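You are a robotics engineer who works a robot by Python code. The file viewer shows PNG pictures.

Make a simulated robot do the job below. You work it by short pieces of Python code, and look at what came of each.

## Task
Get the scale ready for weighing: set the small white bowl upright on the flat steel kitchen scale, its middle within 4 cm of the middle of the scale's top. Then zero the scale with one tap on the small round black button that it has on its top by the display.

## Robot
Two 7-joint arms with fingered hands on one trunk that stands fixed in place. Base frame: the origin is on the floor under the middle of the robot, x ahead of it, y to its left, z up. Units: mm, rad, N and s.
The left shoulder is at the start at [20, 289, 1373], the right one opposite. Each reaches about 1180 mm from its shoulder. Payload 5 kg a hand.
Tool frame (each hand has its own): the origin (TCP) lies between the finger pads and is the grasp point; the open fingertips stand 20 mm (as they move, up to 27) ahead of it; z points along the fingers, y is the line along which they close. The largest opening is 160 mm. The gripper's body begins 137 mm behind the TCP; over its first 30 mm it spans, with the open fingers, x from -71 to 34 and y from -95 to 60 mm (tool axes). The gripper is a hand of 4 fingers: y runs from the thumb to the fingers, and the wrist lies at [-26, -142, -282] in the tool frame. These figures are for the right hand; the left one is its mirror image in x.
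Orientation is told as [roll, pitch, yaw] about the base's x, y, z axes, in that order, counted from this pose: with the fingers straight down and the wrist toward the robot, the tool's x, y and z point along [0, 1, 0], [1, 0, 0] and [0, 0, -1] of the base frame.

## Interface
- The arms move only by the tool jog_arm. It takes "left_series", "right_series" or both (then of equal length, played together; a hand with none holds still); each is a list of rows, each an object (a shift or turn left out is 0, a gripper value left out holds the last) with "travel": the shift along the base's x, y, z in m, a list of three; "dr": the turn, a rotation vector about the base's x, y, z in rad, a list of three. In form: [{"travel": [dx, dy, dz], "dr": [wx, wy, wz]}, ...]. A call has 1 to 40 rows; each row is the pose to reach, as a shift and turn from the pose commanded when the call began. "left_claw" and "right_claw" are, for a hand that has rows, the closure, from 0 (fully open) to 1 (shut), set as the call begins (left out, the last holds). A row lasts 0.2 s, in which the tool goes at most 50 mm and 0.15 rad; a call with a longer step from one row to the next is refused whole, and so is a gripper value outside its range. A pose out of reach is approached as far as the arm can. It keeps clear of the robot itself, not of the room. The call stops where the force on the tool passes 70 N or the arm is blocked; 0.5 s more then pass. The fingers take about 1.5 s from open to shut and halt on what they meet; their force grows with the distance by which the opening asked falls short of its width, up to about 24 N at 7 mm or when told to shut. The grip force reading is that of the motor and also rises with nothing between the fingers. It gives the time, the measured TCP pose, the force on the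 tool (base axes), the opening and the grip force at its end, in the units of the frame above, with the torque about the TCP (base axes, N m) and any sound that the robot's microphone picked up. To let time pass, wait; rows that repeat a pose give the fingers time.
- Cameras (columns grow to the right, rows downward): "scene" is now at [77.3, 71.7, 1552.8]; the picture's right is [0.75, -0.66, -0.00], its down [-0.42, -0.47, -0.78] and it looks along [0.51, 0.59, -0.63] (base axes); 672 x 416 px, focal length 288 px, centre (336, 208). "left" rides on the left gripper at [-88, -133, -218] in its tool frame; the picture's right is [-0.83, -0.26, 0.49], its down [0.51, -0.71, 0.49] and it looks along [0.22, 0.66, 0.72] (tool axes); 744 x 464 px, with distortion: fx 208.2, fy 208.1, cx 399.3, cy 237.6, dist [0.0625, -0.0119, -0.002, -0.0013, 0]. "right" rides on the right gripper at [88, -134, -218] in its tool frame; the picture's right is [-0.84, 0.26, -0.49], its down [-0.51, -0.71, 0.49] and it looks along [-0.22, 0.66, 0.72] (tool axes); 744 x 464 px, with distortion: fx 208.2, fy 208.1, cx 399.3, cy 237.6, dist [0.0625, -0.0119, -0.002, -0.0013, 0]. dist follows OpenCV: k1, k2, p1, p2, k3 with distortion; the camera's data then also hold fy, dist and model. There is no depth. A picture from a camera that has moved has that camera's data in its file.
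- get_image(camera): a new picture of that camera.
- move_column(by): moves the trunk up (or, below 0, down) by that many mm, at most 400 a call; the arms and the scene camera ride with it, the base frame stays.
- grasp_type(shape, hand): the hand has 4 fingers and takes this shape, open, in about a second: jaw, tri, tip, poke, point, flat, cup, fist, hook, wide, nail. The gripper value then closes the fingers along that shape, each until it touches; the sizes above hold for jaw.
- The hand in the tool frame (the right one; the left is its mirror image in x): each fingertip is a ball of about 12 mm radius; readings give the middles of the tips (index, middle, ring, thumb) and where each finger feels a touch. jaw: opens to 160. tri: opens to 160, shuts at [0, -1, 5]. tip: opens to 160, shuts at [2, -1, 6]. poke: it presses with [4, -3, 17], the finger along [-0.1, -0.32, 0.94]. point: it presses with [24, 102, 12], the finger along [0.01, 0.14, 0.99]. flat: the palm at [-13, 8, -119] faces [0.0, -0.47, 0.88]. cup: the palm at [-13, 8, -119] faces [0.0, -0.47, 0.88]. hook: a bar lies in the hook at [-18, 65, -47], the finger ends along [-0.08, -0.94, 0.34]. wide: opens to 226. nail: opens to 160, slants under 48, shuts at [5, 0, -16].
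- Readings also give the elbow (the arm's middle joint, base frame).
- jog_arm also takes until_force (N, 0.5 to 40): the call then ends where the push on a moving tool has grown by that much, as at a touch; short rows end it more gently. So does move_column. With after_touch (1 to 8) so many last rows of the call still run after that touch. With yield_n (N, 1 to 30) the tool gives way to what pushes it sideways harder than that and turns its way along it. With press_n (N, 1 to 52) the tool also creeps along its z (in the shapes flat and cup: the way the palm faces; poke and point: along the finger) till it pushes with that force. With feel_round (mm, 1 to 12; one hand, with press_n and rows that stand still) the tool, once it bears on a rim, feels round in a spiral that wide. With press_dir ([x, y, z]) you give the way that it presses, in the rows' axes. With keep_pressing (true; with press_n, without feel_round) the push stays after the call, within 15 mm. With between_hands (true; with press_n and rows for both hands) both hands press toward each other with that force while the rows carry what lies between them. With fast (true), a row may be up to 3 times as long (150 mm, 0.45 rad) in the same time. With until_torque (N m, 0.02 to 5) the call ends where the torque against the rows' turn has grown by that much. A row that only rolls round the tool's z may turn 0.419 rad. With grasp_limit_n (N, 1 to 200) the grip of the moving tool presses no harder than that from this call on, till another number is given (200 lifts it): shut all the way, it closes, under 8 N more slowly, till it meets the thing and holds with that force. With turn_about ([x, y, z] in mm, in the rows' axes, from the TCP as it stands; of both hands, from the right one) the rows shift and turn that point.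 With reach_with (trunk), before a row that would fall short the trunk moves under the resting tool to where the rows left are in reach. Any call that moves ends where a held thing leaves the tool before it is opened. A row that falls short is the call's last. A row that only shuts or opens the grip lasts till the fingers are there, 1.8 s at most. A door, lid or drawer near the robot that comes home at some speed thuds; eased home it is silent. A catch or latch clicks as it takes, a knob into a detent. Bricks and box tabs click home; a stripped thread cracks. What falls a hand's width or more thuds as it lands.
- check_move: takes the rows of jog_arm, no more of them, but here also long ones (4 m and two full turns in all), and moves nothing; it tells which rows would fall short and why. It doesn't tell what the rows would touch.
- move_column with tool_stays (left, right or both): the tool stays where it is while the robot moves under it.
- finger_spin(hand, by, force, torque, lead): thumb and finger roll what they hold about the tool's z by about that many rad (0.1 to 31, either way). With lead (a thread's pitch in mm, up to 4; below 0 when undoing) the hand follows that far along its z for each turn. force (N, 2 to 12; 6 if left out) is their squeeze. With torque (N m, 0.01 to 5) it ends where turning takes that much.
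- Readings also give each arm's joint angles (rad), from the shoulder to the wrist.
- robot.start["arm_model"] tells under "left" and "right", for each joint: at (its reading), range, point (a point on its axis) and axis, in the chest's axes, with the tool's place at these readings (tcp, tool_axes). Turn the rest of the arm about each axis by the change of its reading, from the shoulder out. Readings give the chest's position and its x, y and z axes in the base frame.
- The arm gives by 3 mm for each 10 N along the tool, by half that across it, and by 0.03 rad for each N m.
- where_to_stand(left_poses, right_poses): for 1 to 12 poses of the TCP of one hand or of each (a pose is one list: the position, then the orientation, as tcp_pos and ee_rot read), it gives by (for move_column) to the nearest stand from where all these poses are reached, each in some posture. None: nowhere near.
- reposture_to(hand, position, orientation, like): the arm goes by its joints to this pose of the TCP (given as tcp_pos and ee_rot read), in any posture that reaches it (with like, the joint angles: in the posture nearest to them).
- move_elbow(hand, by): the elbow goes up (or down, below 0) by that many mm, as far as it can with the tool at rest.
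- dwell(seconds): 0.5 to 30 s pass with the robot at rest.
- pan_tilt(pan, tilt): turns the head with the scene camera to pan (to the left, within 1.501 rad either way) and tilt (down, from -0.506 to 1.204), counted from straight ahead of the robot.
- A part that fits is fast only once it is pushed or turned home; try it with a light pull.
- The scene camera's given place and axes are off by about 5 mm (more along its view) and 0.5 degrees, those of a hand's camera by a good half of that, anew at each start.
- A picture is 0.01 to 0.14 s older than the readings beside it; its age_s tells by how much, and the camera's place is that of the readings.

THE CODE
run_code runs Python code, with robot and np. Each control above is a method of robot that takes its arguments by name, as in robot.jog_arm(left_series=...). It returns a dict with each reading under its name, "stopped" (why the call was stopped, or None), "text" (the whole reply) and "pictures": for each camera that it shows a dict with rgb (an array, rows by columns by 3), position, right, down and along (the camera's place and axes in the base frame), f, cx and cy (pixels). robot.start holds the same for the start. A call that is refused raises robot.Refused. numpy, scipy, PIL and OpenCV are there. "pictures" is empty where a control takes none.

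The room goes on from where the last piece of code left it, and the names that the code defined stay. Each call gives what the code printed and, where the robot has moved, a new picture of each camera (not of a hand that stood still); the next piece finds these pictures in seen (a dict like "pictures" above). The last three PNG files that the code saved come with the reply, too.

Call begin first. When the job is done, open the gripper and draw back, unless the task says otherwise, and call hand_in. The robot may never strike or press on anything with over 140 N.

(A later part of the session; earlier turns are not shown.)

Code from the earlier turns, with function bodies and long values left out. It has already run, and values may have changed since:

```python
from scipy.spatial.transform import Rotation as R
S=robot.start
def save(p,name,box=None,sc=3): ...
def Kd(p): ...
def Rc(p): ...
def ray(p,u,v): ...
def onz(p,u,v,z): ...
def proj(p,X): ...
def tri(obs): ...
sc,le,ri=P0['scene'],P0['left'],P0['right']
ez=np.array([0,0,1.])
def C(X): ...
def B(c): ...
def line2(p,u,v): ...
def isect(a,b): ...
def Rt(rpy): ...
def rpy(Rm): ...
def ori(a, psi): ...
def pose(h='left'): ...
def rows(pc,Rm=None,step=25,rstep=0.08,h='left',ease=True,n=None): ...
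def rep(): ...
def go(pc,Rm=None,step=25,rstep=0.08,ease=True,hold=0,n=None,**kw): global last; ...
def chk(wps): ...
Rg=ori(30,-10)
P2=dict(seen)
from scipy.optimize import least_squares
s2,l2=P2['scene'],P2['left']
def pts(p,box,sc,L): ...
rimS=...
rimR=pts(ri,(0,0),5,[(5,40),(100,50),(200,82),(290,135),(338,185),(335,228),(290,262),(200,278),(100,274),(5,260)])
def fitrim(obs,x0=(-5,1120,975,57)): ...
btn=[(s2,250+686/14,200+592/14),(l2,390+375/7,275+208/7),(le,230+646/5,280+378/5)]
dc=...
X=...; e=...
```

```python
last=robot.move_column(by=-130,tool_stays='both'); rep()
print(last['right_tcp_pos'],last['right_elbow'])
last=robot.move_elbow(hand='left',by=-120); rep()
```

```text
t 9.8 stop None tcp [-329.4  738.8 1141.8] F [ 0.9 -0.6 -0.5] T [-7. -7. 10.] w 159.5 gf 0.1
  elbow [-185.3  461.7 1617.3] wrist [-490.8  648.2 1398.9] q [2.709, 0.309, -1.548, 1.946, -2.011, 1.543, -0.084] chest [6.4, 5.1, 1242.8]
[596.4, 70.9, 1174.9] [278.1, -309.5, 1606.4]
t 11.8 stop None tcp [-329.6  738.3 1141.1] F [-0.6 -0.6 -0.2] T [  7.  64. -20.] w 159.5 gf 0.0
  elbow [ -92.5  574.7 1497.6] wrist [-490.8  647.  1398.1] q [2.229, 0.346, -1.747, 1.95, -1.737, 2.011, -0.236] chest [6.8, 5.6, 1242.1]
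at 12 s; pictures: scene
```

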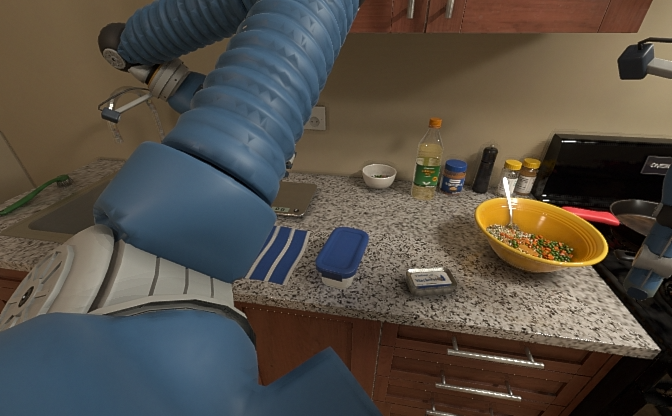

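```python
AM=S['arm_model']['left']
q0=np.array(AM['at']);PT=np.array(AM['point']);AX=np.array(AM['axis']);AX/=np.linalg.norm(AX,axis=1)[:,None];RG=np.array(AM['range'])
def fk(q,st=None):
    st=st or last
    Rr=np.eye(3);t=np.zeros(3);P=[]
    for i in range(7):
        P.append(Rr@PT[i]+t)
        Ri=R.from_rotvec(AX[i]*(q[i]-q0[i])).as_matrix()
        t=t+Rr@(PT[i]-Ri@PT[i]);Rr=Rr@Ri
    Rch=np.array(st['chest axes']).T;pch=np.array(st['chest position'])
    tcp=Rch@(Rr@np.array(AM['tcp'])+t)+pch
    Rm=Rch@Rr@np.array(AM['tool_axes']).T
    return tcp,Rm,np.array([Rch@p+pch for p in P])
t_,R_,P_=fk(last['left_joint angles']);print(C(t_),rpy(R_),[C(p) for p in P_])
def ik(pc,Rm,sw,qi):
    # sw: swivel angle from up, positive = outward (left)
    def f(q):
        t,Rq,P=fk(q)
        a=P[5]-P[1];a/=np.linalg.norm(a);up=ez-a*(a@ez);up/=np.linalg.norm(up);lf=np.cross(up,a)
        e=P[3]-P[1];ang=np.arctan2(e@lf,e@up)
        return np.r_[t-B(pc),300*R.from_matrix(Rq@Rm.T).as_rotvec(),200*((ang-np.radians(sw)+np.pi)%(2*np.pi)-np.pi)]
    s=least_squares(f,np.clip(qi,RG[:,0]+1e-3,RG[:,1]-1e-3),bounds=(RG[:,0],RG[:,1]))
    return s.x,np.linalg.norm(s.fun),fk(s.x)[2]
qn=np.array(last['left_joint angles'])
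for pc in [[-330,740,1140],[-150,900,1040],[-9,1110,960],[-316,942,980]]:
    q=qn
    for sw in (0,30,60,90,120):
        q,e,P=ik(pc,Rg,sw,q);print(pc,sw,np.round(q,2).tolist(),round(e,1),'elb',C(P[3]),'wr',C(P[5]))
```

```text
[-331.6  730.7 1146. ] [ 0.5 -0.  -1. ] [array([-134.8,  161.6, 1242.8]), array([-192. ,  218.8, 1242.8]), array([-153.6,  321.6, 1320. ]), array([ -96. ,  575. , 1497.9]), array([-225.1,  615.4, 1479.2]), array([-494. ,  638.1, 1402. ]), array([-457.4,  654.2, 1364.2])]
[-330, 740, 1140] 0 [2.97, 0.35, -1.41, 1.92, -2.2, 1.28, 0.08] 24.8 elb [-270.1  404.7 1643.4] wr [-488.5  655.5 1396.4]
[-330, 740, 1140] 30 [2.97, 0.4, -1.33, 1.85, -2.27, 1.26, 0.18] 125.8 elb [-284.   419.8 1633.1] wr [-478.8  694.1 1391.4]
[-330, 740, 1140] 60 [2.97, 0.54, -1.17, 1.64, -2.46, 1.28, 0.42] 224.0 elb [-318.9  454.7 1602.6] wr [-463.1  777.9 1387.4]
[-330, 740, 1140] 90 [2.97, 1.26, -0.54, 0.5, -2.86, 2.01, 0.96] 283.7 elb [-462.   559.2 1354.3] wr [-632.3  936.7 1361.4]
[-330, 740, 1140] 120 [2.97, 1.35, -0.4, 0.43, -2.86, 2.01, 1.01] 346.6 elb [-470.3  562.1 1319.6] wr [-652.3  934.2 1327. ]
[-150, 900, 1040] 0 [2.75, 0.53, -0.88, 1.75, -2.04, 0.91, 0.22] 0.0 elb [-250.8  510.3 1578.6] wr [-310.8  808.4 1297.3]
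[-150, 900, 1040] 30 [2.97, 0.76, -0.71, 1.68, -2.57, 0.69, 0.61] 28.7 elb [-365.8  504.8 1541.4] wr [-301.6  831.8 1295.4]
[-150, 900, 1040] 60 [2.97, 0.94, -0.56, 1.53, -2.86, 0.75, 0.84] 103.6 elb [-405.   533.4 1481.2] wr [-300.3  879.  1278.1]
[-150, 900, 1040] 90 [2.97, 1.09, -0.49, 1.43, -2.86, 0.81, 0.8] 191.5 elb [-432.2  549.1 1428.2] wr [-320.3  902.3 1242.9]
[-150, 900, 1040] 120 [2.97, 1.25, -0.4, 1.33, -2.86, 0.87, 0.74] 280.2 elb [-456.7  559.7 1364.8] wr [-340.3  921.1 1199. ]
[-9, 1110, 960] 0 [2.11, 0.68, -0.36, 0.93, -2.17, 0.92, 0.68] 0.0 elb [-180.3  642.2 1390.4] wr [-169.8 1018.4 1217.3]
[-9, 1110, 960] 30 [2.16, 0.9, 0.08, 0.93, -2.81, 0.77, 0.94] 0.0 elb [-260.8  643.7 1368.9] wr [-169.8 1018.4 1217.3]
[-9, 1110, 960] 60 [2.22, 1.08, 0.22, 1.09, -2.86, 0.62, 0.8] 73.7 elb [-331.3  632.2 1347.1] wr [-201.3  987.8 1179.1]
[-9, 1110, 960] 90 [2.2, 1.3, 0.43, 1.3, -2.86, 0.37, 0.58] 150.2 elb [-402.7  611.1 1296.4] wr [-211.9  937.1 1126.3]
[-9, 1110, 960] 120 [1.02, 1.09, 2.54, 0.93, -1.52, -1.16, -1.53] 0.0 elb [-319.8  638.4 1149. ] wr [-169.8 1018.5 1217.4]
[-316, 942, 980] 0 [2.73, 0.81, -1.03, 1.44, -2.18, 1.08, 0.2] 0.0 elb [-344.   555.9 1496.7] wr [-476.8  850.4 1237.3]
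[-316, 942, 980] 30 [2.97, 0.99, -0.88, 1.32, -2.67, 0.97, 0.53] 35.4 elb [-424.6  536.4 1457.8] wr [-470.6  884.2 1237.4]
[-316, 942, 980] 60 [2.97, 1.17, -0.72, 1.09, -2.86, 1.11, 0.67] 109.1 elb [-453.1  553.5 1387.7] wr [-492.2  929.  1217.2]
[-316, 942, 980] 90 [2.97, 1.33, -0.61, 0.91, -2.86, 1.25, 0.65] 195.5 elb [-472.4  559.8 1322.3] wr [-534.   943.1 1177.8]
[-316, 942, 980] 120 [2.97, 1.49, -0.48, 0.75, -2.86, 1.37, 0.63] 282.3 elb [-483.9  559.  1258.5] wr [-571.8  942.9 1130.1]
at 12 s; pictures: none, as the robot has not moved
```

```python
last=robot.move_elbow(hand='left',by=115); rep()
go([-120,880,1045],Rg,step=30)
def clr():
    t,Rq,P=fk(last['left_joint angles'])
    e,w=C(P[3]),C(P[5]);best=1e9
    for s in np.linspace(0,1,30):
        p=e+(w-e)*s
        best=min(best,np.hypot(max(875-p[1],0),max(1420-p[2],0)))
    print('  forearm axis to cabinet',round(best))
clr()
```

```text
t 13.6 stop None tcp [-329.4  738.2 1141.1] F [-0.6  0.1 -0.6] T [  7.   7. -20.] w 159.5 gf 0.0
  elbow [-175.3  472.3 1614.2] wrist [-489.9  647.2 1398.6] q [2.669, 0.307, -1.566, 1.948, -1.984, 1.578, -0.103] chest [5.5, 4.2, 1241.6]
t 16.8 stop None tcp [-120.2  880.6 1046.2] F [-0.1  0.8 -0.2] T [ 21. -21.  30.] w 159.5 gf 0.1
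  elbow [ -70.7  520.4 1554.3] wrist [-281.5  787.9 1302.6] q [2.409, 0.222, -1.093, 1.857, -1.614, 1.316, 0.07] chest [8.3, 4.0, 1242.0]
  forearm axis to cabinet 148
at 17 s; pictures: scene, left
```

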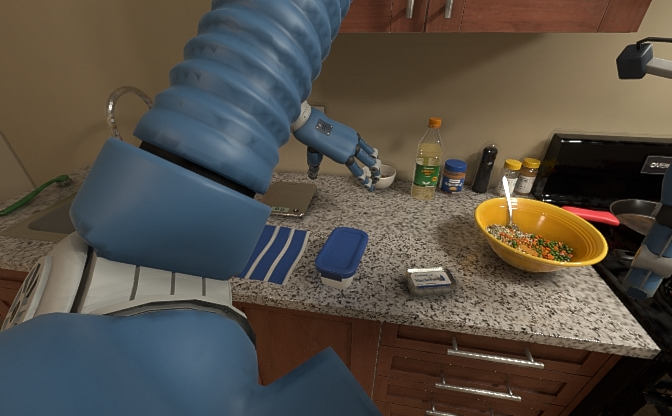

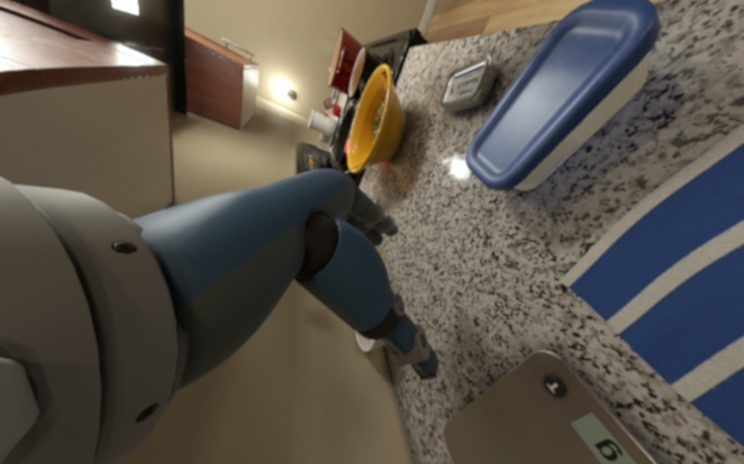

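```python
P3=dict(seen); l3=P3['left']
save(l3,'a.png',(430,335,680,464),5)
def cam_for(pc,Rm):
    p,Rn=pose(); c=dict(seen['left']) if 'left' in seen else dict(l3)
    c=dict(l3)
    c['position']=B(pc)+Rm@camT; 
    for k,i in (('right',0),('down',1),('along',2)): c[k]=Rm@camR[:,i]
    return c
p,Rn=pose(); camT=Rn.T@(l3['position']-p); camR=Rn.T@Rc(l3)
th=np.linspace(0,2*np.pi,12,endpoint=False)
rim=np.array([B([-9+64*np.cos(t),1110+64*np.sin(t),977]) for t in th])
for pc,a,psi in [([-9,980,1040],30,-10),([-9,1040,1040],30,-10),([-60,1060,1040],30,-10),([-20,1080,1030],30,-10),([-120,1080,1040],30,-10),([-60,1020,1040],45,10),([-100,1050,1050],45,0),([-80,1060,1050],50,20)]:
    uv=proj(cam_for(pc,ori(a,psi)),rim); print(pc,a,psi,uv.min(0),uv.max(0),'wrist',C(B(pc)+ori(a,psi)@np.array([26,-142,-282])))
```

```text
[-9, 980, 1040] 30 -10 [378.2 299.6] [419.5 387.2] wrist [-169.4  888.  1297.2]
[-9, 1040, 1040] 30 -10 [391.2 275.8] [440.6 365.2] wrist [-169.4  948.  1297.2]
[-60, 1060, 1040] 30 -10 [387.3 245.9] [430.5 323.6] wrist [-220.4  968.  1297.2]
[-20, 1080, 1030] 30 -10 [393.9 250.8] [446.6 341.3] wrist [-180.4  988.  1287.2]
[-120, 1080, 1040] 30 -10 [382.6 218.1] [420.  285.6] wrist [-280.4  988.  1297.2]
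[-60, 1020, 1040] 45 10 [397.6 238.1] [426.6 308.7] wrist [-168.4  817.1 1257.8]
[-100, 1050, 1050] 45 0 [401.4 221.4] [430.4 290.3] wrist [-242.   869.  1267.8]
[-80, 1060, 1050] 50 20 [410.1 203.7] [442.3 278.5] wrist [-145.3  824.1 1251.2]
at 17 s; pictures: a.png
```

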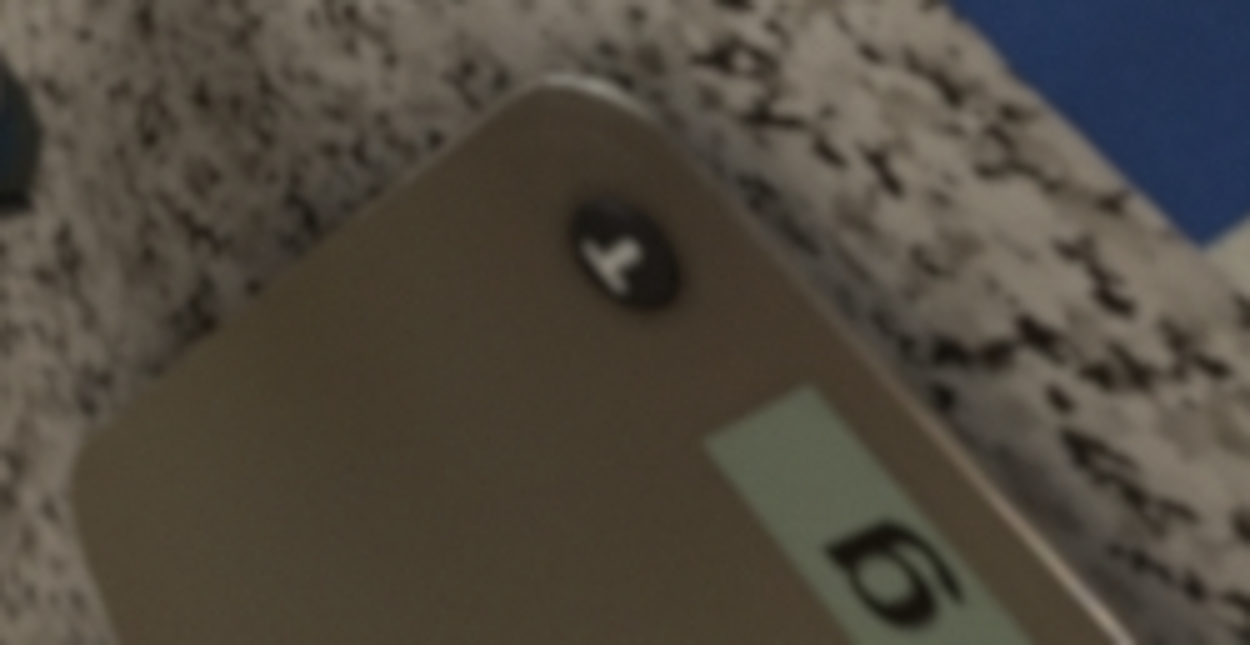

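```python
s3=P3['scene']
def onv(p,a,b,v):
    o,r=line2(p,a,b);return o+r*(v-o[1])/r[1]
save(s3,'a.png',(340,105,470,210),9)
print('oilcap',C(tri([(s3,435.5,122.5),(s2,429,160.5),(le,324,146)])[0]))
print([onv(s3,a,b,1065) for a,b in [(412,190),(436,192),(418,155),(443,157)]])
btn3=(l3,430+617/5,335+262/5)
X,e=tri(btn[1:]+[btn3]);print('btn left only',C(X),e)
go([-45,1050,1040],Rg,step=25); clr()
```

```text
oilcap [ 153.8 1066.9 1180.4]
[array([ 113.7, 1065. ,  937.7]), array([ 198. , 1065. ,  936.8]), array([ 115.6, 1065. , 1072.1]), array([ 197.5, 1065. , 1070.1])]
btn left only [-260.9  863.9  929.7] [2.1, 1.0, 2.0]
t 19.6 stop None tcp [ -44.5 1049.3 1038.7] F [0.6 0.6 0.1] T [ 0.  0. 10.] w 159.5 gf 0.1
  elbow [ -71.7  594.4 1463.6] wrist [-204.8  958.4 1296.4] q [2.173, 0.344, -0.974, 1.272, -1.592, 1.276, 0.452] chest [8.9, 5.6, 1242.4]
  forearm axis to cabinet 77
at 20 s; pictures: scene, left, a.png
```

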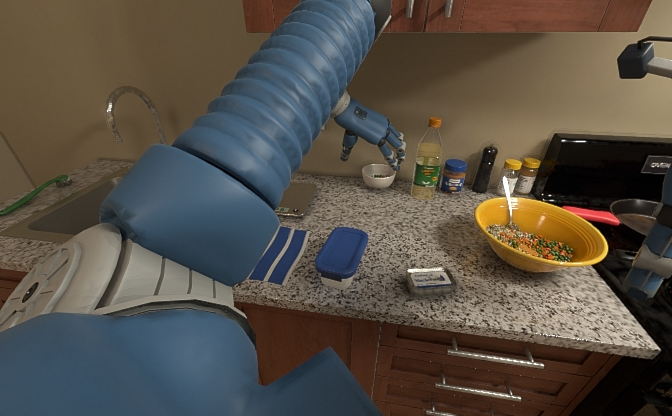

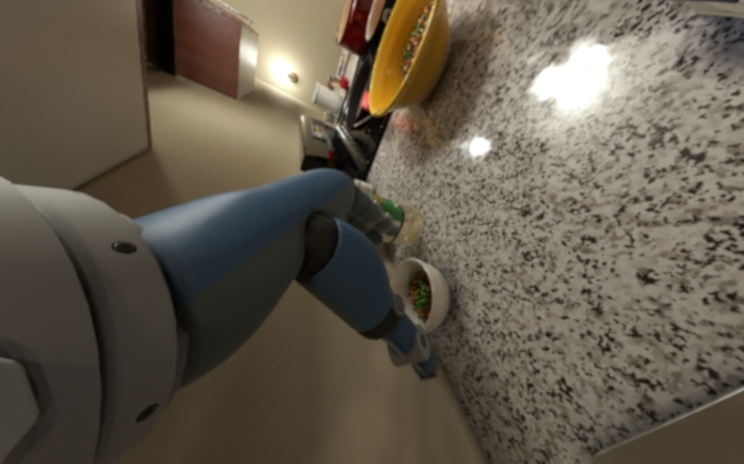

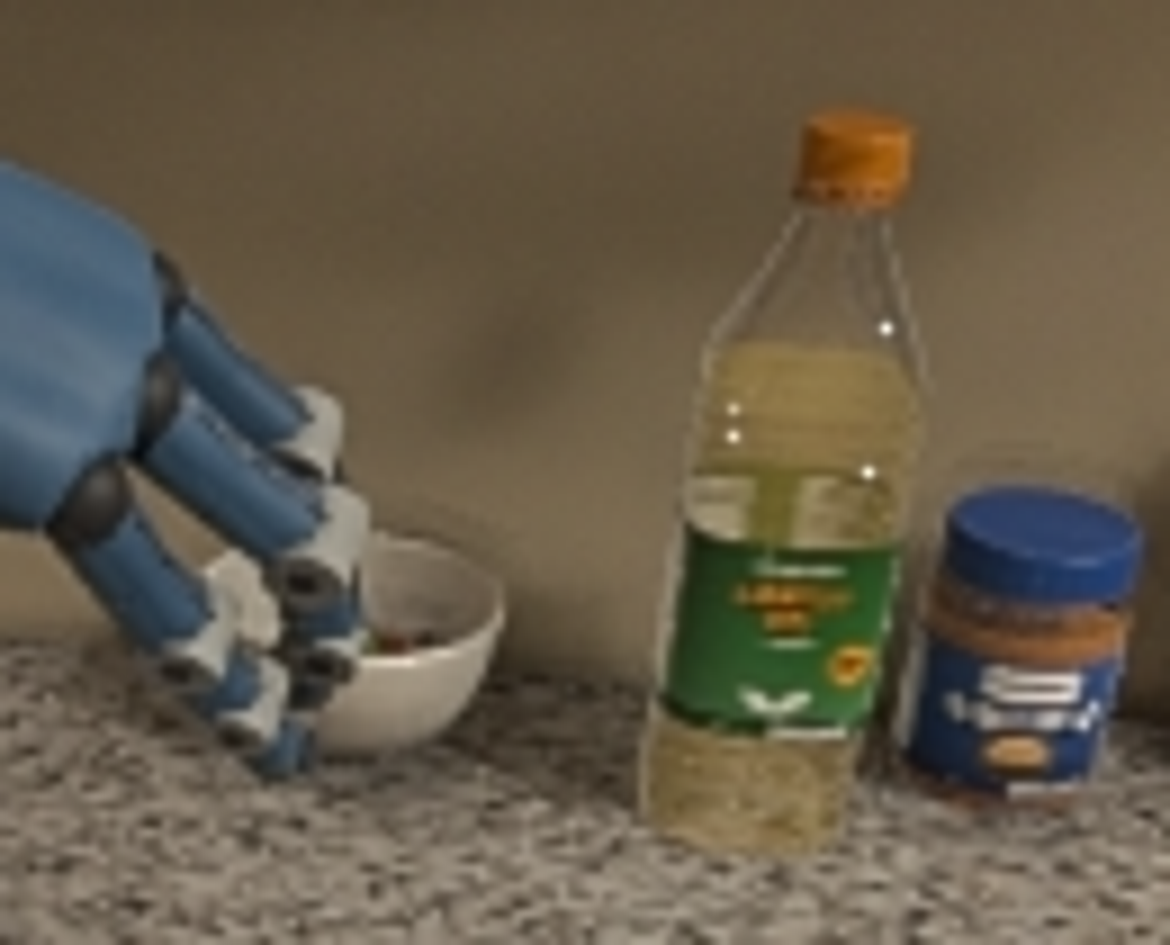

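```python
P4=dict(seen); l4,s4=P4['left'],P4['scene']
save(l4,'a.png',(375,240,475,350),10)
save(s4,'b.png',(330,125,420,200),13)
```

```text
at 20 s; pictures: a.png, b.png
```

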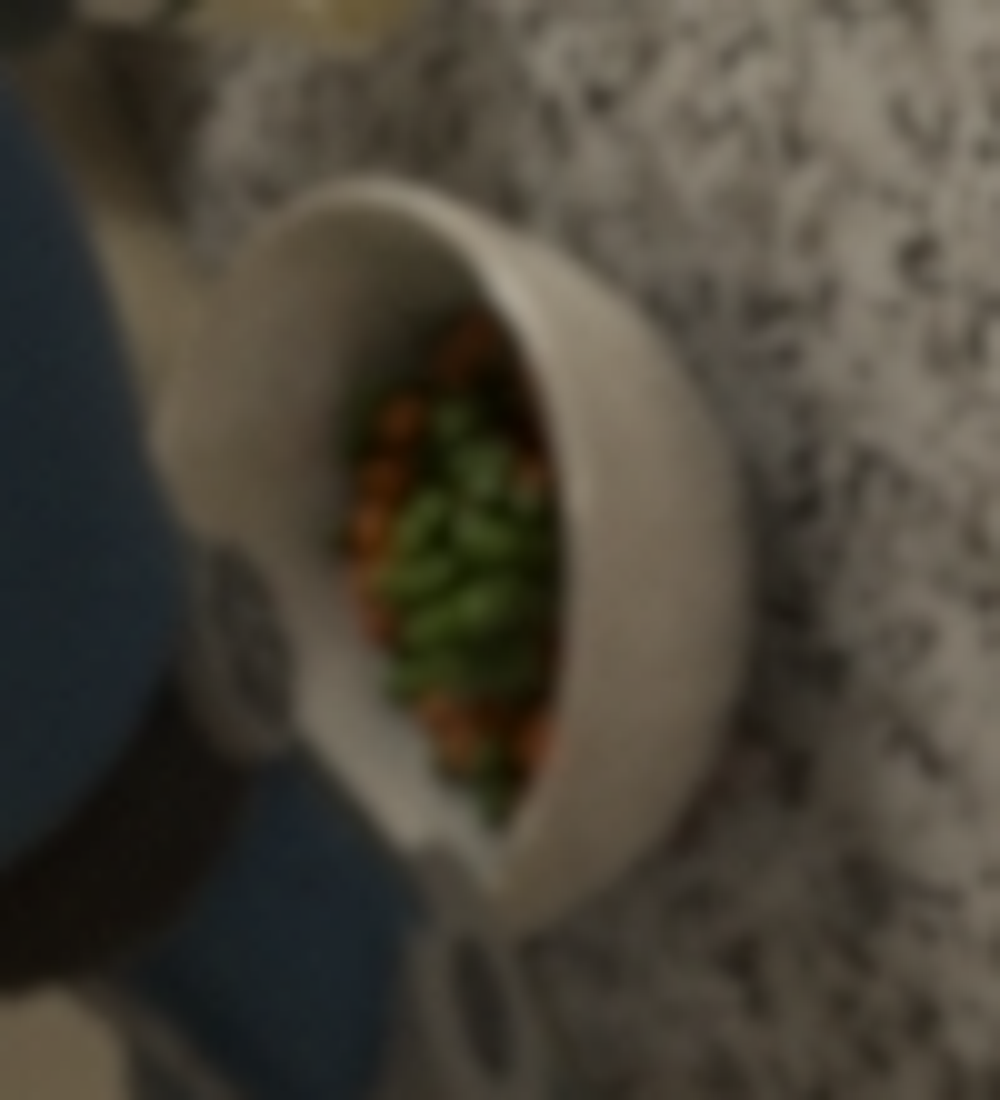

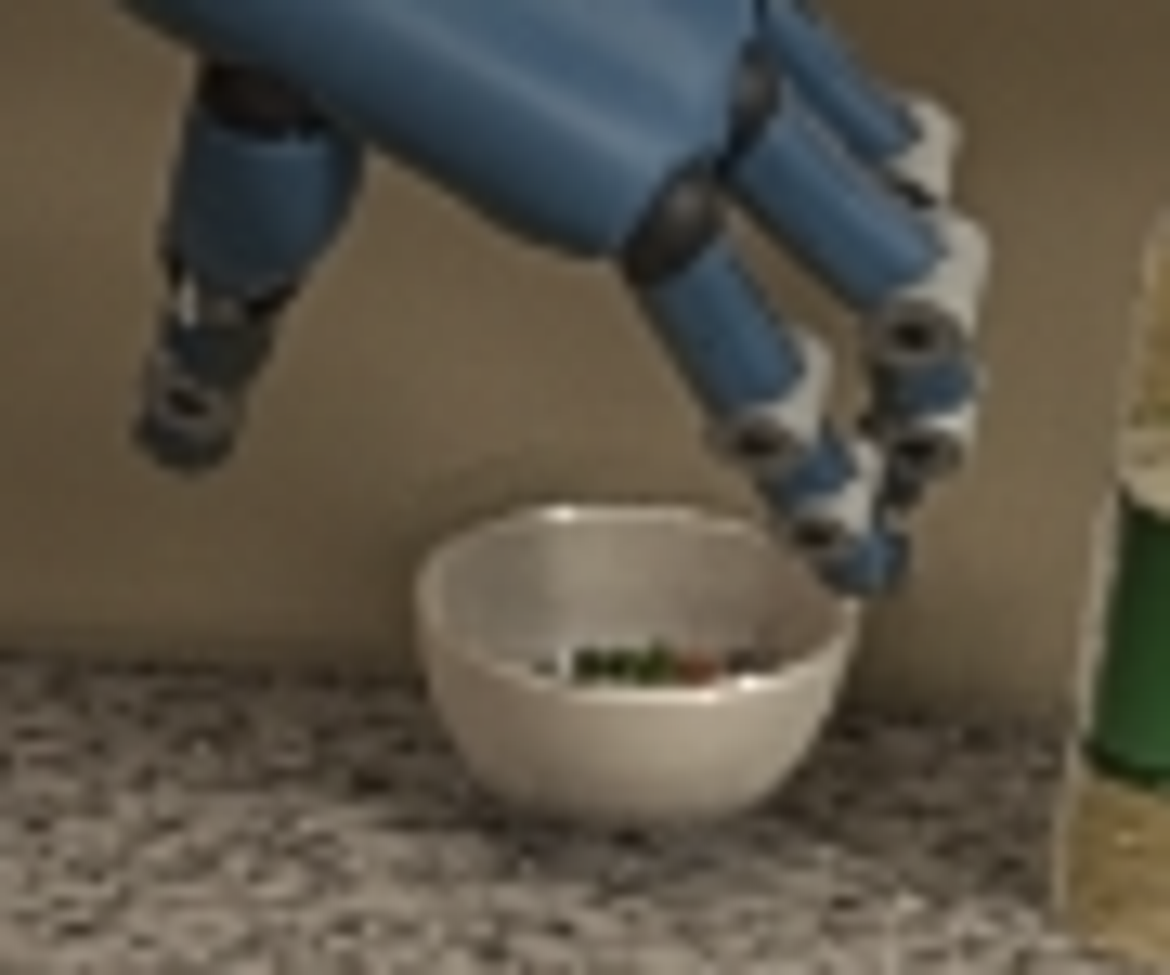

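```python
rimL=pts(l4,(375,240),10,[(165,400),(215,285),(290,200),(365,172),(440,195),(510,270),(565,380),(592,520),(588,660),(565,780),(520,880)])
rimS4=pts(s4,(330,125),13,[(415,595),(450,545),(560,505),(680,507),(760,525),(860,610),(835,660),(750,693),(640,703),(520,685),(445,645)])
print(fitrim(rimL+rimS4))
print(fitrim(rimL+rimR))
print(fitrim(rimL+rimS4+rimS+rimR))
for z in (968,974,980):
  for nm,ob in (('L',rimL),('S4',rimS4),('S2',rimS),('R',rimR)):
    Q=np.array([C(onz(p,a,b,z)) for p,a,b in ob])
    s=least_squares(lambda x:np.hypot(Q[:,0]-x[0],Q[:,1]-x[1])-x[2],[-9,1110,64]); print(z,nm,s.x,np.round(np.std(s.fun),1))
def tips():
    p,Rn=pose(); return np.array([p+Rn@np.array(t) for t in last['left_fingertips']])
print([C(t) for t in tips()])
print((proj(s4,tips())-[330,125])*13)
print(proj(l4,tips()))
print('wall',[C(onz(l4,u,v,912)) for u,v in [(440,368),(488,462)]], C(onz(l4,375+19,240+17,912)))
```

```text
(array([ -14.3, 1114.3,  980. ,   66.5]), array([-9.8, -6.4, -1.8,  1.5,  3. ,  3.3,  4.1,  3.6,  2.1,  1. , -1. ,
       -6.6, -5. ,  4. ,  6.1,  5.8,  1.1,  0.9,  0.1,  0.2, -1. , -5.2]))
(array([ -10.9, 1116.3,  973.9,   65.9]), array([-4. , -2.4,  0.2,  1.9,  2.1,  1.4,  1.8,  1.2,  0. , -0.5, -1.6,
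       -1.1,  1.8,  2.2,  0.7,  0.9, -0.1,  0.6,  0.5, -1.6, -4. ]))
(array([ -11.8, 1116.2,  978.4,   66.7]), array([-10.7,  -7.2,  -2.3,   1.3,   3.1,   3.8,   4.9,   4.6,   3.3,
         2.3,   0.3,  -4.2,  -2.1,   6.4,   7.3,   5.9,  -1.3,  -2. ,
        -2.7,  -1.6,  -1.4,  -4.1,  -4.5,   0.7,   5.7,   6. ,   4.3,
         2.4,  -0.5,  -2.2,  -2.9,  -2.9,  -4. ,  -6. , -10.4,  -6.5,
        -3.9,  -2.1,   1.3,   3.1,   5.8,   6.7,   4.6,   1.7]))
968 L [  -5.3 1117.9   65.3] 0.4
968 S4 [ -10.4 1143.8   68.6] 2.4
968 S2 [ -10.5 1139.    67.6] 1.5
968 R [ -11.8 1127.4   65.7] 1.0
974 L [ -10.9 1111.7   63.5] 0.4
974 S4 [ -10.3 1130.5   67.7] 2.3
974 S2 [ -10.5 1128.7   66.9] 1.5
974 R [  -8.6 1117.7   64.7] 1.0
980 L [ -16.5 1105.5   61.7] 0.4
980 S4 [ -10.3 1117.2   66.8] 2.3
980 S2 [ -10.5 1118.3   66.2] 1.5
980 R [  -5.4 1108.    63.8] 1.0
[array([  43.9, 1026.8, 1028.5]), array([  50. , 1052.2, 1042.6]), array([  54.6, 1073.6, 1062.5]), array([-135.3, 1067.1, 1036. ])]
[[847.5 584. ]
 [875.9 496.8]
 [900.4 396.5]
 [187.8 456.5]]
[[391.2 229.9]
 [375.9 239. ]
 [358.9 245.8]
 [424.9 364.3]]
wall [array([ -97.2, 1181.2,  912. ]), array([-205.7, 1173.6,  912. ])] [ 160.5 1163.4  912. ]
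at 20 s; pictures: none, as the robot has not moved
```

```python
last=robot.grasp_type(shape='tri',hand='left'); rep(); print(last['left_fingertips'])
BC=np.array([-10,1113,955.])
G=BC-C(Rg@np.array([2,0,5.])); print(G)
zt=C(Rg[:,2])
go(G-zt*50,Rg,step=15,left_claw=0.05,hold=2); clr()
print(last['left_fingertips'],[C(t) for t in tips()])
def look(names=('scene','left'),boxes={'scene':((330,115,450,205),10),'left':((345,205,495,385),6)}):
    out={}
    for n,f in zip(names,('a.png','b.png')):
        p=robot.get_image(camera=n)['pictures'][n]; out[n]=p
        save(p,f,*boxes[n])
    return out
P5=look()
```

```text
t 20.5 stop None tcp [ -44.6 1049.3 1038.9] F [-0.8 -0.4 -0.2] T [ 28. -42. -20.] w 157.6 gf 0.1
  elbow [ -67.9  592.6 1461.3] wrist [-204.9  957.3 1296.2] q [2.175, 0.342, -0.974, 1.276, -1.588, 1.272, 0.447] chest [8.9, 5.6, 1242.4]
[[-14.3, 90.4, 5.2], [15.2, 91.8, 6.0], [45.0, -12.0, -83.0], [-0.1, -92.5, 3.2]]
[ -10.7 1108.8  958.3]
t 22.3 stop None tcp [ -14.1 1082.3 1001. ] F [ 0.1  0.4 -0.1] T [-14.  14. -10.] w 150.1 gf 0.0
  elbow [ -65.3  611.6 1419.4] wrist [-174.2  990.3 1258.5] q [2.066, 0.377, -0.916, 1.129, -1.557, 1.232, 0.51] chest [9.3, 5.6, 1242.4]
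  forearm axis to cabinet 102
[[-14.7, 88.1, 5.6], [14.6, 87.6, 6.0], [44.5, -10.9, -87.4], [-0.3, -89.6, 3.3]] [array([  70.8, 1057.1,  988.6]), array([  74.8, 1082.4, 1002.9]), array([ -25.6, 1079. , 1099. ]), array([-102.1, 1099.3,  998.2])]
at 22 s; pictures: scene, left, a.png, b.png
```

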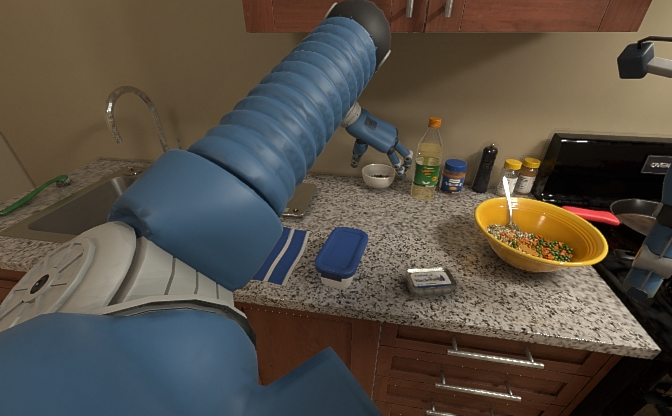

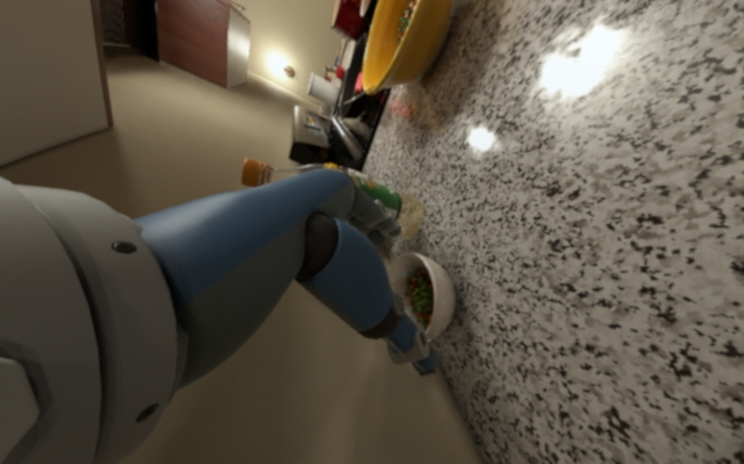

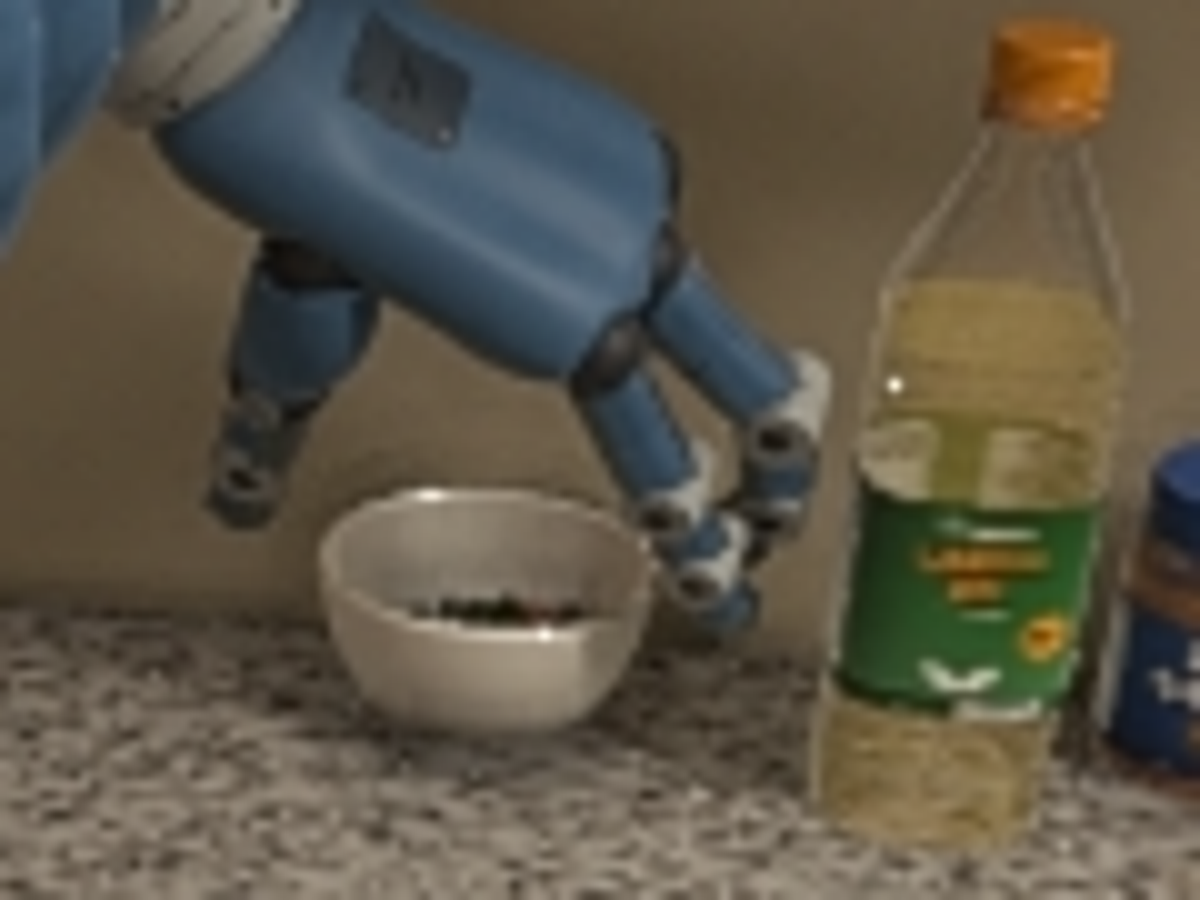

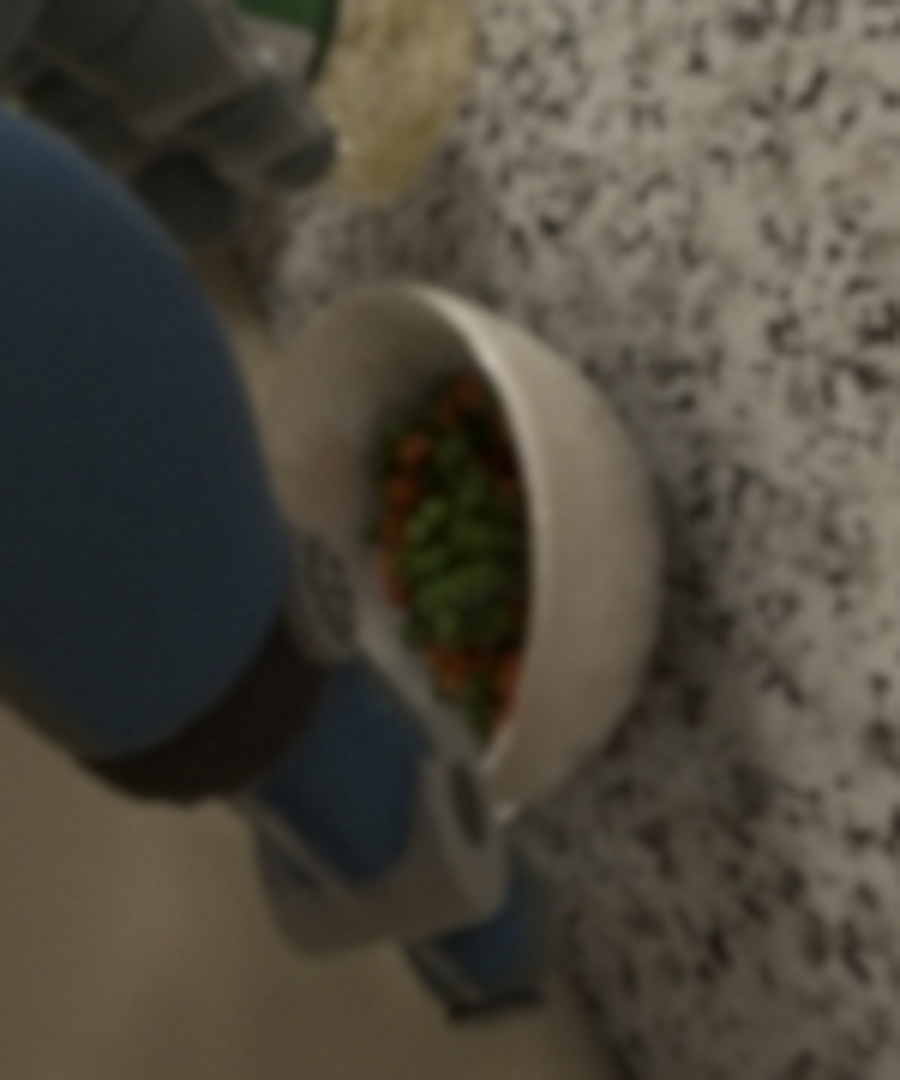

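```python
BC=np.array([-10.5,1112,955.])
G=BC-C(Rg@np.array([0,0,5.])); print(G)
go(G,Rg,step=5,ease=False,until_force=4); clr()
print([C(t) for t in tips()])
P6=look()
```

```text
[ -10.9 1109.5  959.3]
t 24.9 stop None tcp [ -11.7 1112.1  959. ] F [-0.1  0.6  0.8] T [-42.   0.  20.] w 150.1 gf 0.1
  elbow [ -81.8  634.8 1369.1] wrist [-172.3 1020.6 1216.3] q [1.953, 0.443, -0.873, 0.974, -1.534, 1.216, 0.552] chest [9.4, 5.8, 1242.4]
  forearm axis to cabinet 134
[array([  73.3, 1087. ,  946.9]), array([  77.2, 1112.3,  961.2]), array([ -23.4, 1109.1, 1056.9]), array([ -99.7, 1129.1,  955.9])]
at 25 s; pictures: scene, left, a.png, b.png
```

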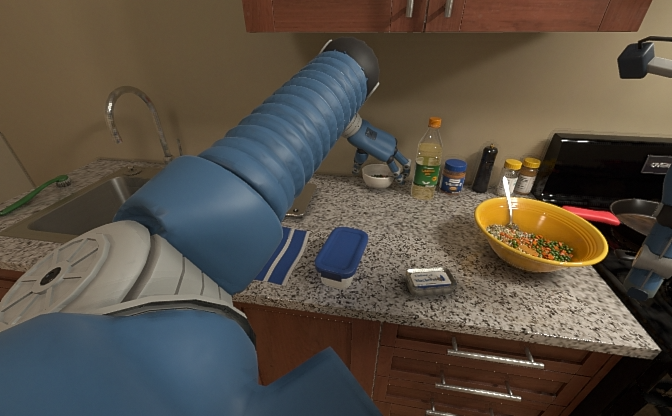

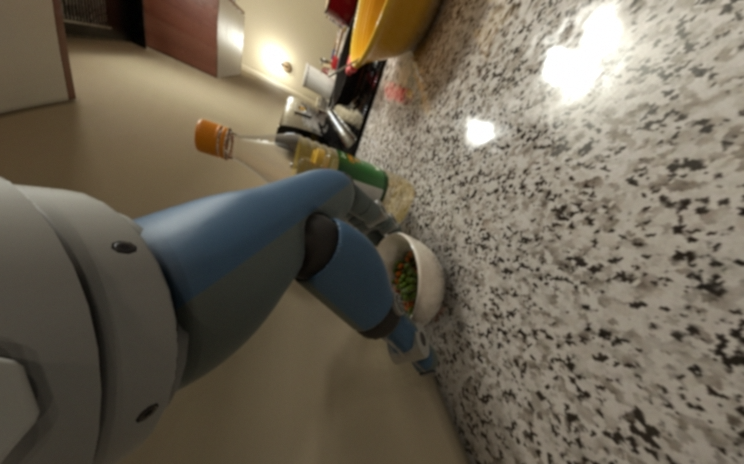

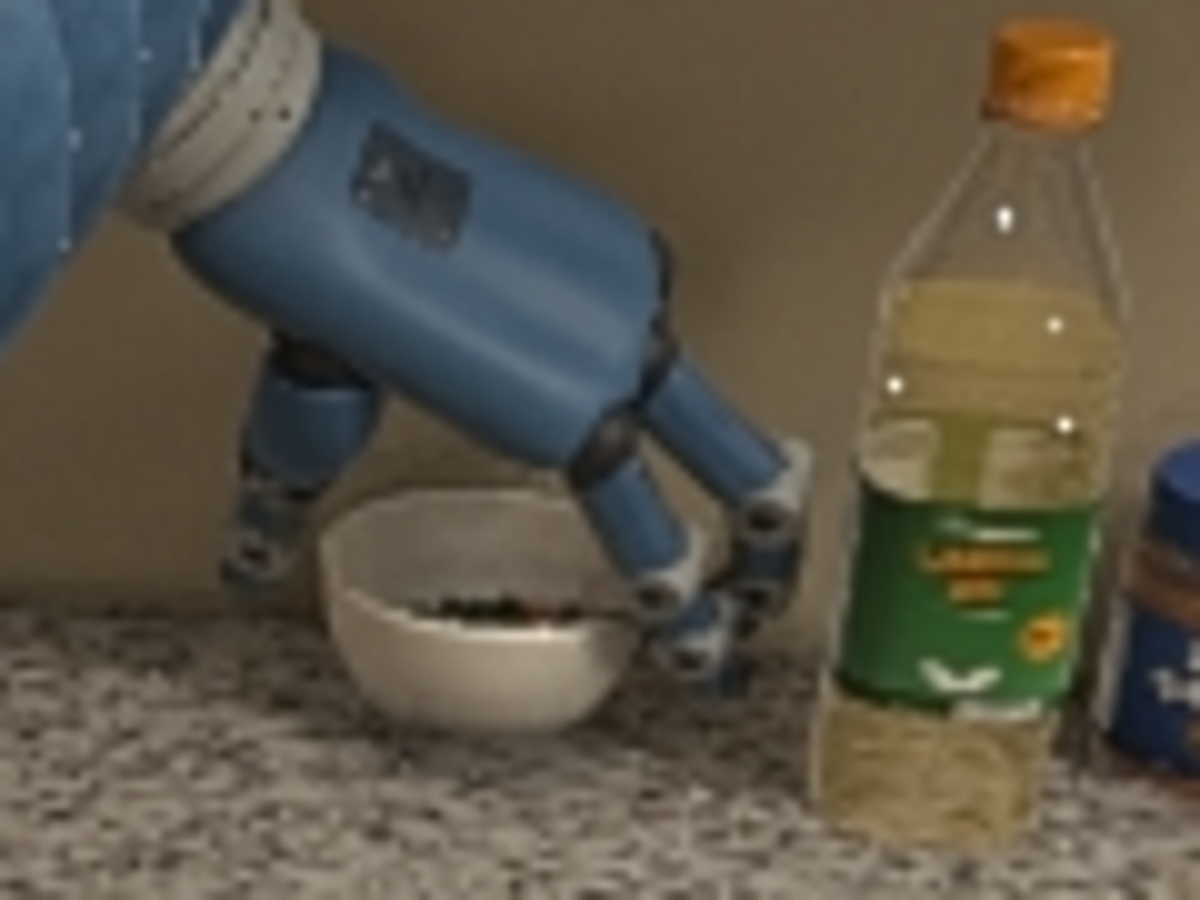

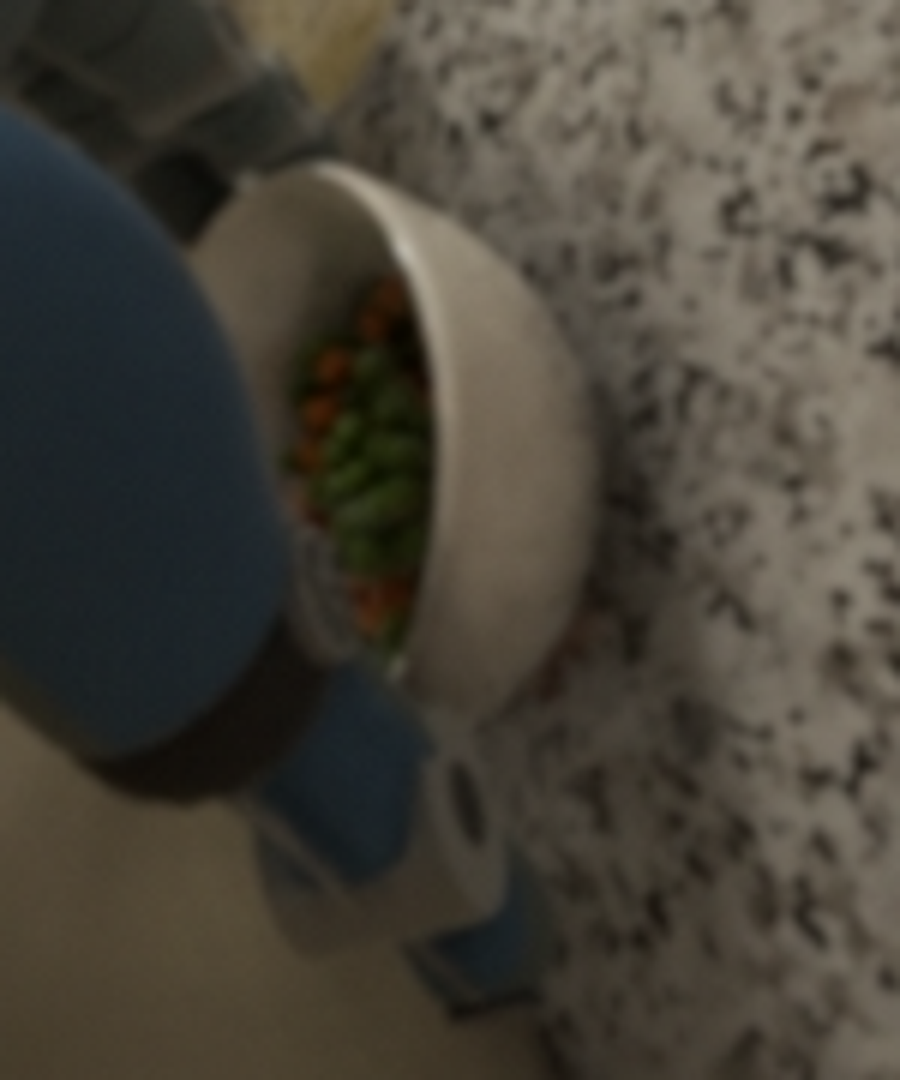

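```python
rim5=pts(P5['left'],(345,205),6,[(270,360),(330,305),(400,281),(460,300),(510,370),(545,470),(552,570),(540,670),(510,770)])
rim6=pts(P6['left'],(345,205),6,[(195,240),(250,185),(320,162),(375,190),(425,270),(455,380),(460,480),(445,580),(420,670)])
print(fitrim(rimL+rim5+rim6))
print(fitrim(rimL+rim5+rim6+rimR))
```

```text
(array([  -4.7, 1121. ,  966.2,   67. ]), array([-0.7, -0.4,  0.6,  1.2,  0.5, -0.7, -0.6, -1. , -1.7, -1.6, -1.9,
        2. , -2.5, -1.1,  1.2,  0.9,  1.7,  1.2,  0.6,  1.3,  1.4, -1. ,
       -0.8, -0.8, -0.7,  0.5,  1.1,  0.4,  0.7]))
(array([ -12. , 1116.8,  973.1,   66.5]), array([-2.6, -1. ,  1.2,  2.4,  2.1,  0.8,  0.6, -0.4, -1.9, -2.6, -3.8,
        0.5, -2.4,  0.1,  2.6,  2.2,  2.4,  1.2, -0.2, -0.6, -2.2, -2.6,
       -0.6,  0.3,  0.9,  2. ,  2.2,  1. ,  0.4, -1. ,  2. ,  2.7,  1.1,
        1.2, -0. ,  0.3, -0.2, -2.6, -5.2]))
at 25 s; pictures: none, as the robot has not moved
```

```python
last=robot.jog_arm(left_series=[{'travel':(B([1,0,-2])/1000).tolist()}]*2); rep()
last=robot.jog_arm(left_series=[{'travel':[0,0,0]}]*10,left_claw=1.0,grasp_limit_n=6); rep()
print(last['text'])
print([C(t) for t in tips()])
P7=look()
```

```text
t 25.9 stop None tcp [ -12.4 1112.1  957.5] F [ 0.8 -0.2 -0.8] T [  7. -21. -10.] w 150.1 gf 0.0
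  elbow [ -79.6  636.1 1368.9] wrist [-174.2 1021.  1214.2] q [1.95, 0.445, -0.869, 0.972, -1.532, 1.216, 0.55] chest [9.4, 5.8, 1242.4]
t 29.3 stop None tcp [ -11.3 1112.4  958.5] F [ 0.5  0.5 -0.4] T [ 28. -14. -30.] w 117.7 gf 6.2
  elbow [ -77.8  638.2 1365.4] wrist [-173.1 1021.4 1215.2] q [1.951, 0.443, -0.869, 0.974, -1.532, 1.216, 0.55] chest [9.4, 5.9, 1242.4]
  >> left_touch: [[-11.3, 53.9, 5.4], [15.2, 58.5, 2.8], -, [1.1, -66.1, -15.7]]
t: 29.3
left_tcp_pos: [778.6, 794.6, 958.5]
left_ee_rot: [0.522, -0.005, -0.962]
left_contact_force: [0.7, 0.0, -0.4]
left_mean force: [-0.01, -0.27, -0.08]
left_wrist_torque: [0.01, -0.03, -0.03]
left_grip_width: 117.7
left_grip_force: 6.2
left_shape: tri
left_fingertips: [[-16.1, 63.5, 5.7], [15.7, 68.3, 6.0], [46.4, -6.2, -102.8], [0.1, -75.7, 4.9]]
left_touch: [[-11.3, 53.9, 5.4], [15.2, 58.5, 2.8], -, [1.1, -66.1, -15.7]]
left_joint angles: [1.951, 0.443, -0.869, 0.974, -1.532, 1.216, 0.55]
left_elbow: [396.3, 506.3, 1365.4]
right_tcp_pos: [596.3, 70.7, 1174.4]
right_ee_rot: [-0.003, 0.003, 0.003]
right_contact_force: [0.2, -0.7, -0.8]
right_mean force: [-0.04, -0.04, -0.13]
right_wrist_torque: [-0.03, -0.02, -0.02]
right_grip_width: 159.7
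right_grip_force: 0.1
right_shape: jaw
right_fingertips: [[11.1, 90.3, 4.6], [-19.0, 92.3, 5.7], [-48.7, 93.4, -0.5], [-0.2, -92.7, 3.6]]
right_joint angles: [2.567, 0.115, 1.005, 1.834, 1.813, 0.995, -1.593]
right_elbow: [279.6, -314.1, 1609.6]
left joints allow a turn about the tool's z of: [0.524, -4.014]
trunk travel left (down, up): [-245.0, 445.0]
chest position: [9.4, 5.9, 1242.4]
chest axes: [[1.0, 0.0, -0.0076], [0.0, 1.0, -0.0042], [0.0076, 0.0042, 1.0]]
head pan, tilt: [0.951, 0.548]
[array([  49.3, 1090.3,  945.8]), array([  58.8, 1116.8,  961.5]), array([ -19.9, 1102.7, 1070.7]), array([ -85.4, 1128.2,  953.9])]
at 29 s; pictures: scene, left, a.png, b.png
```

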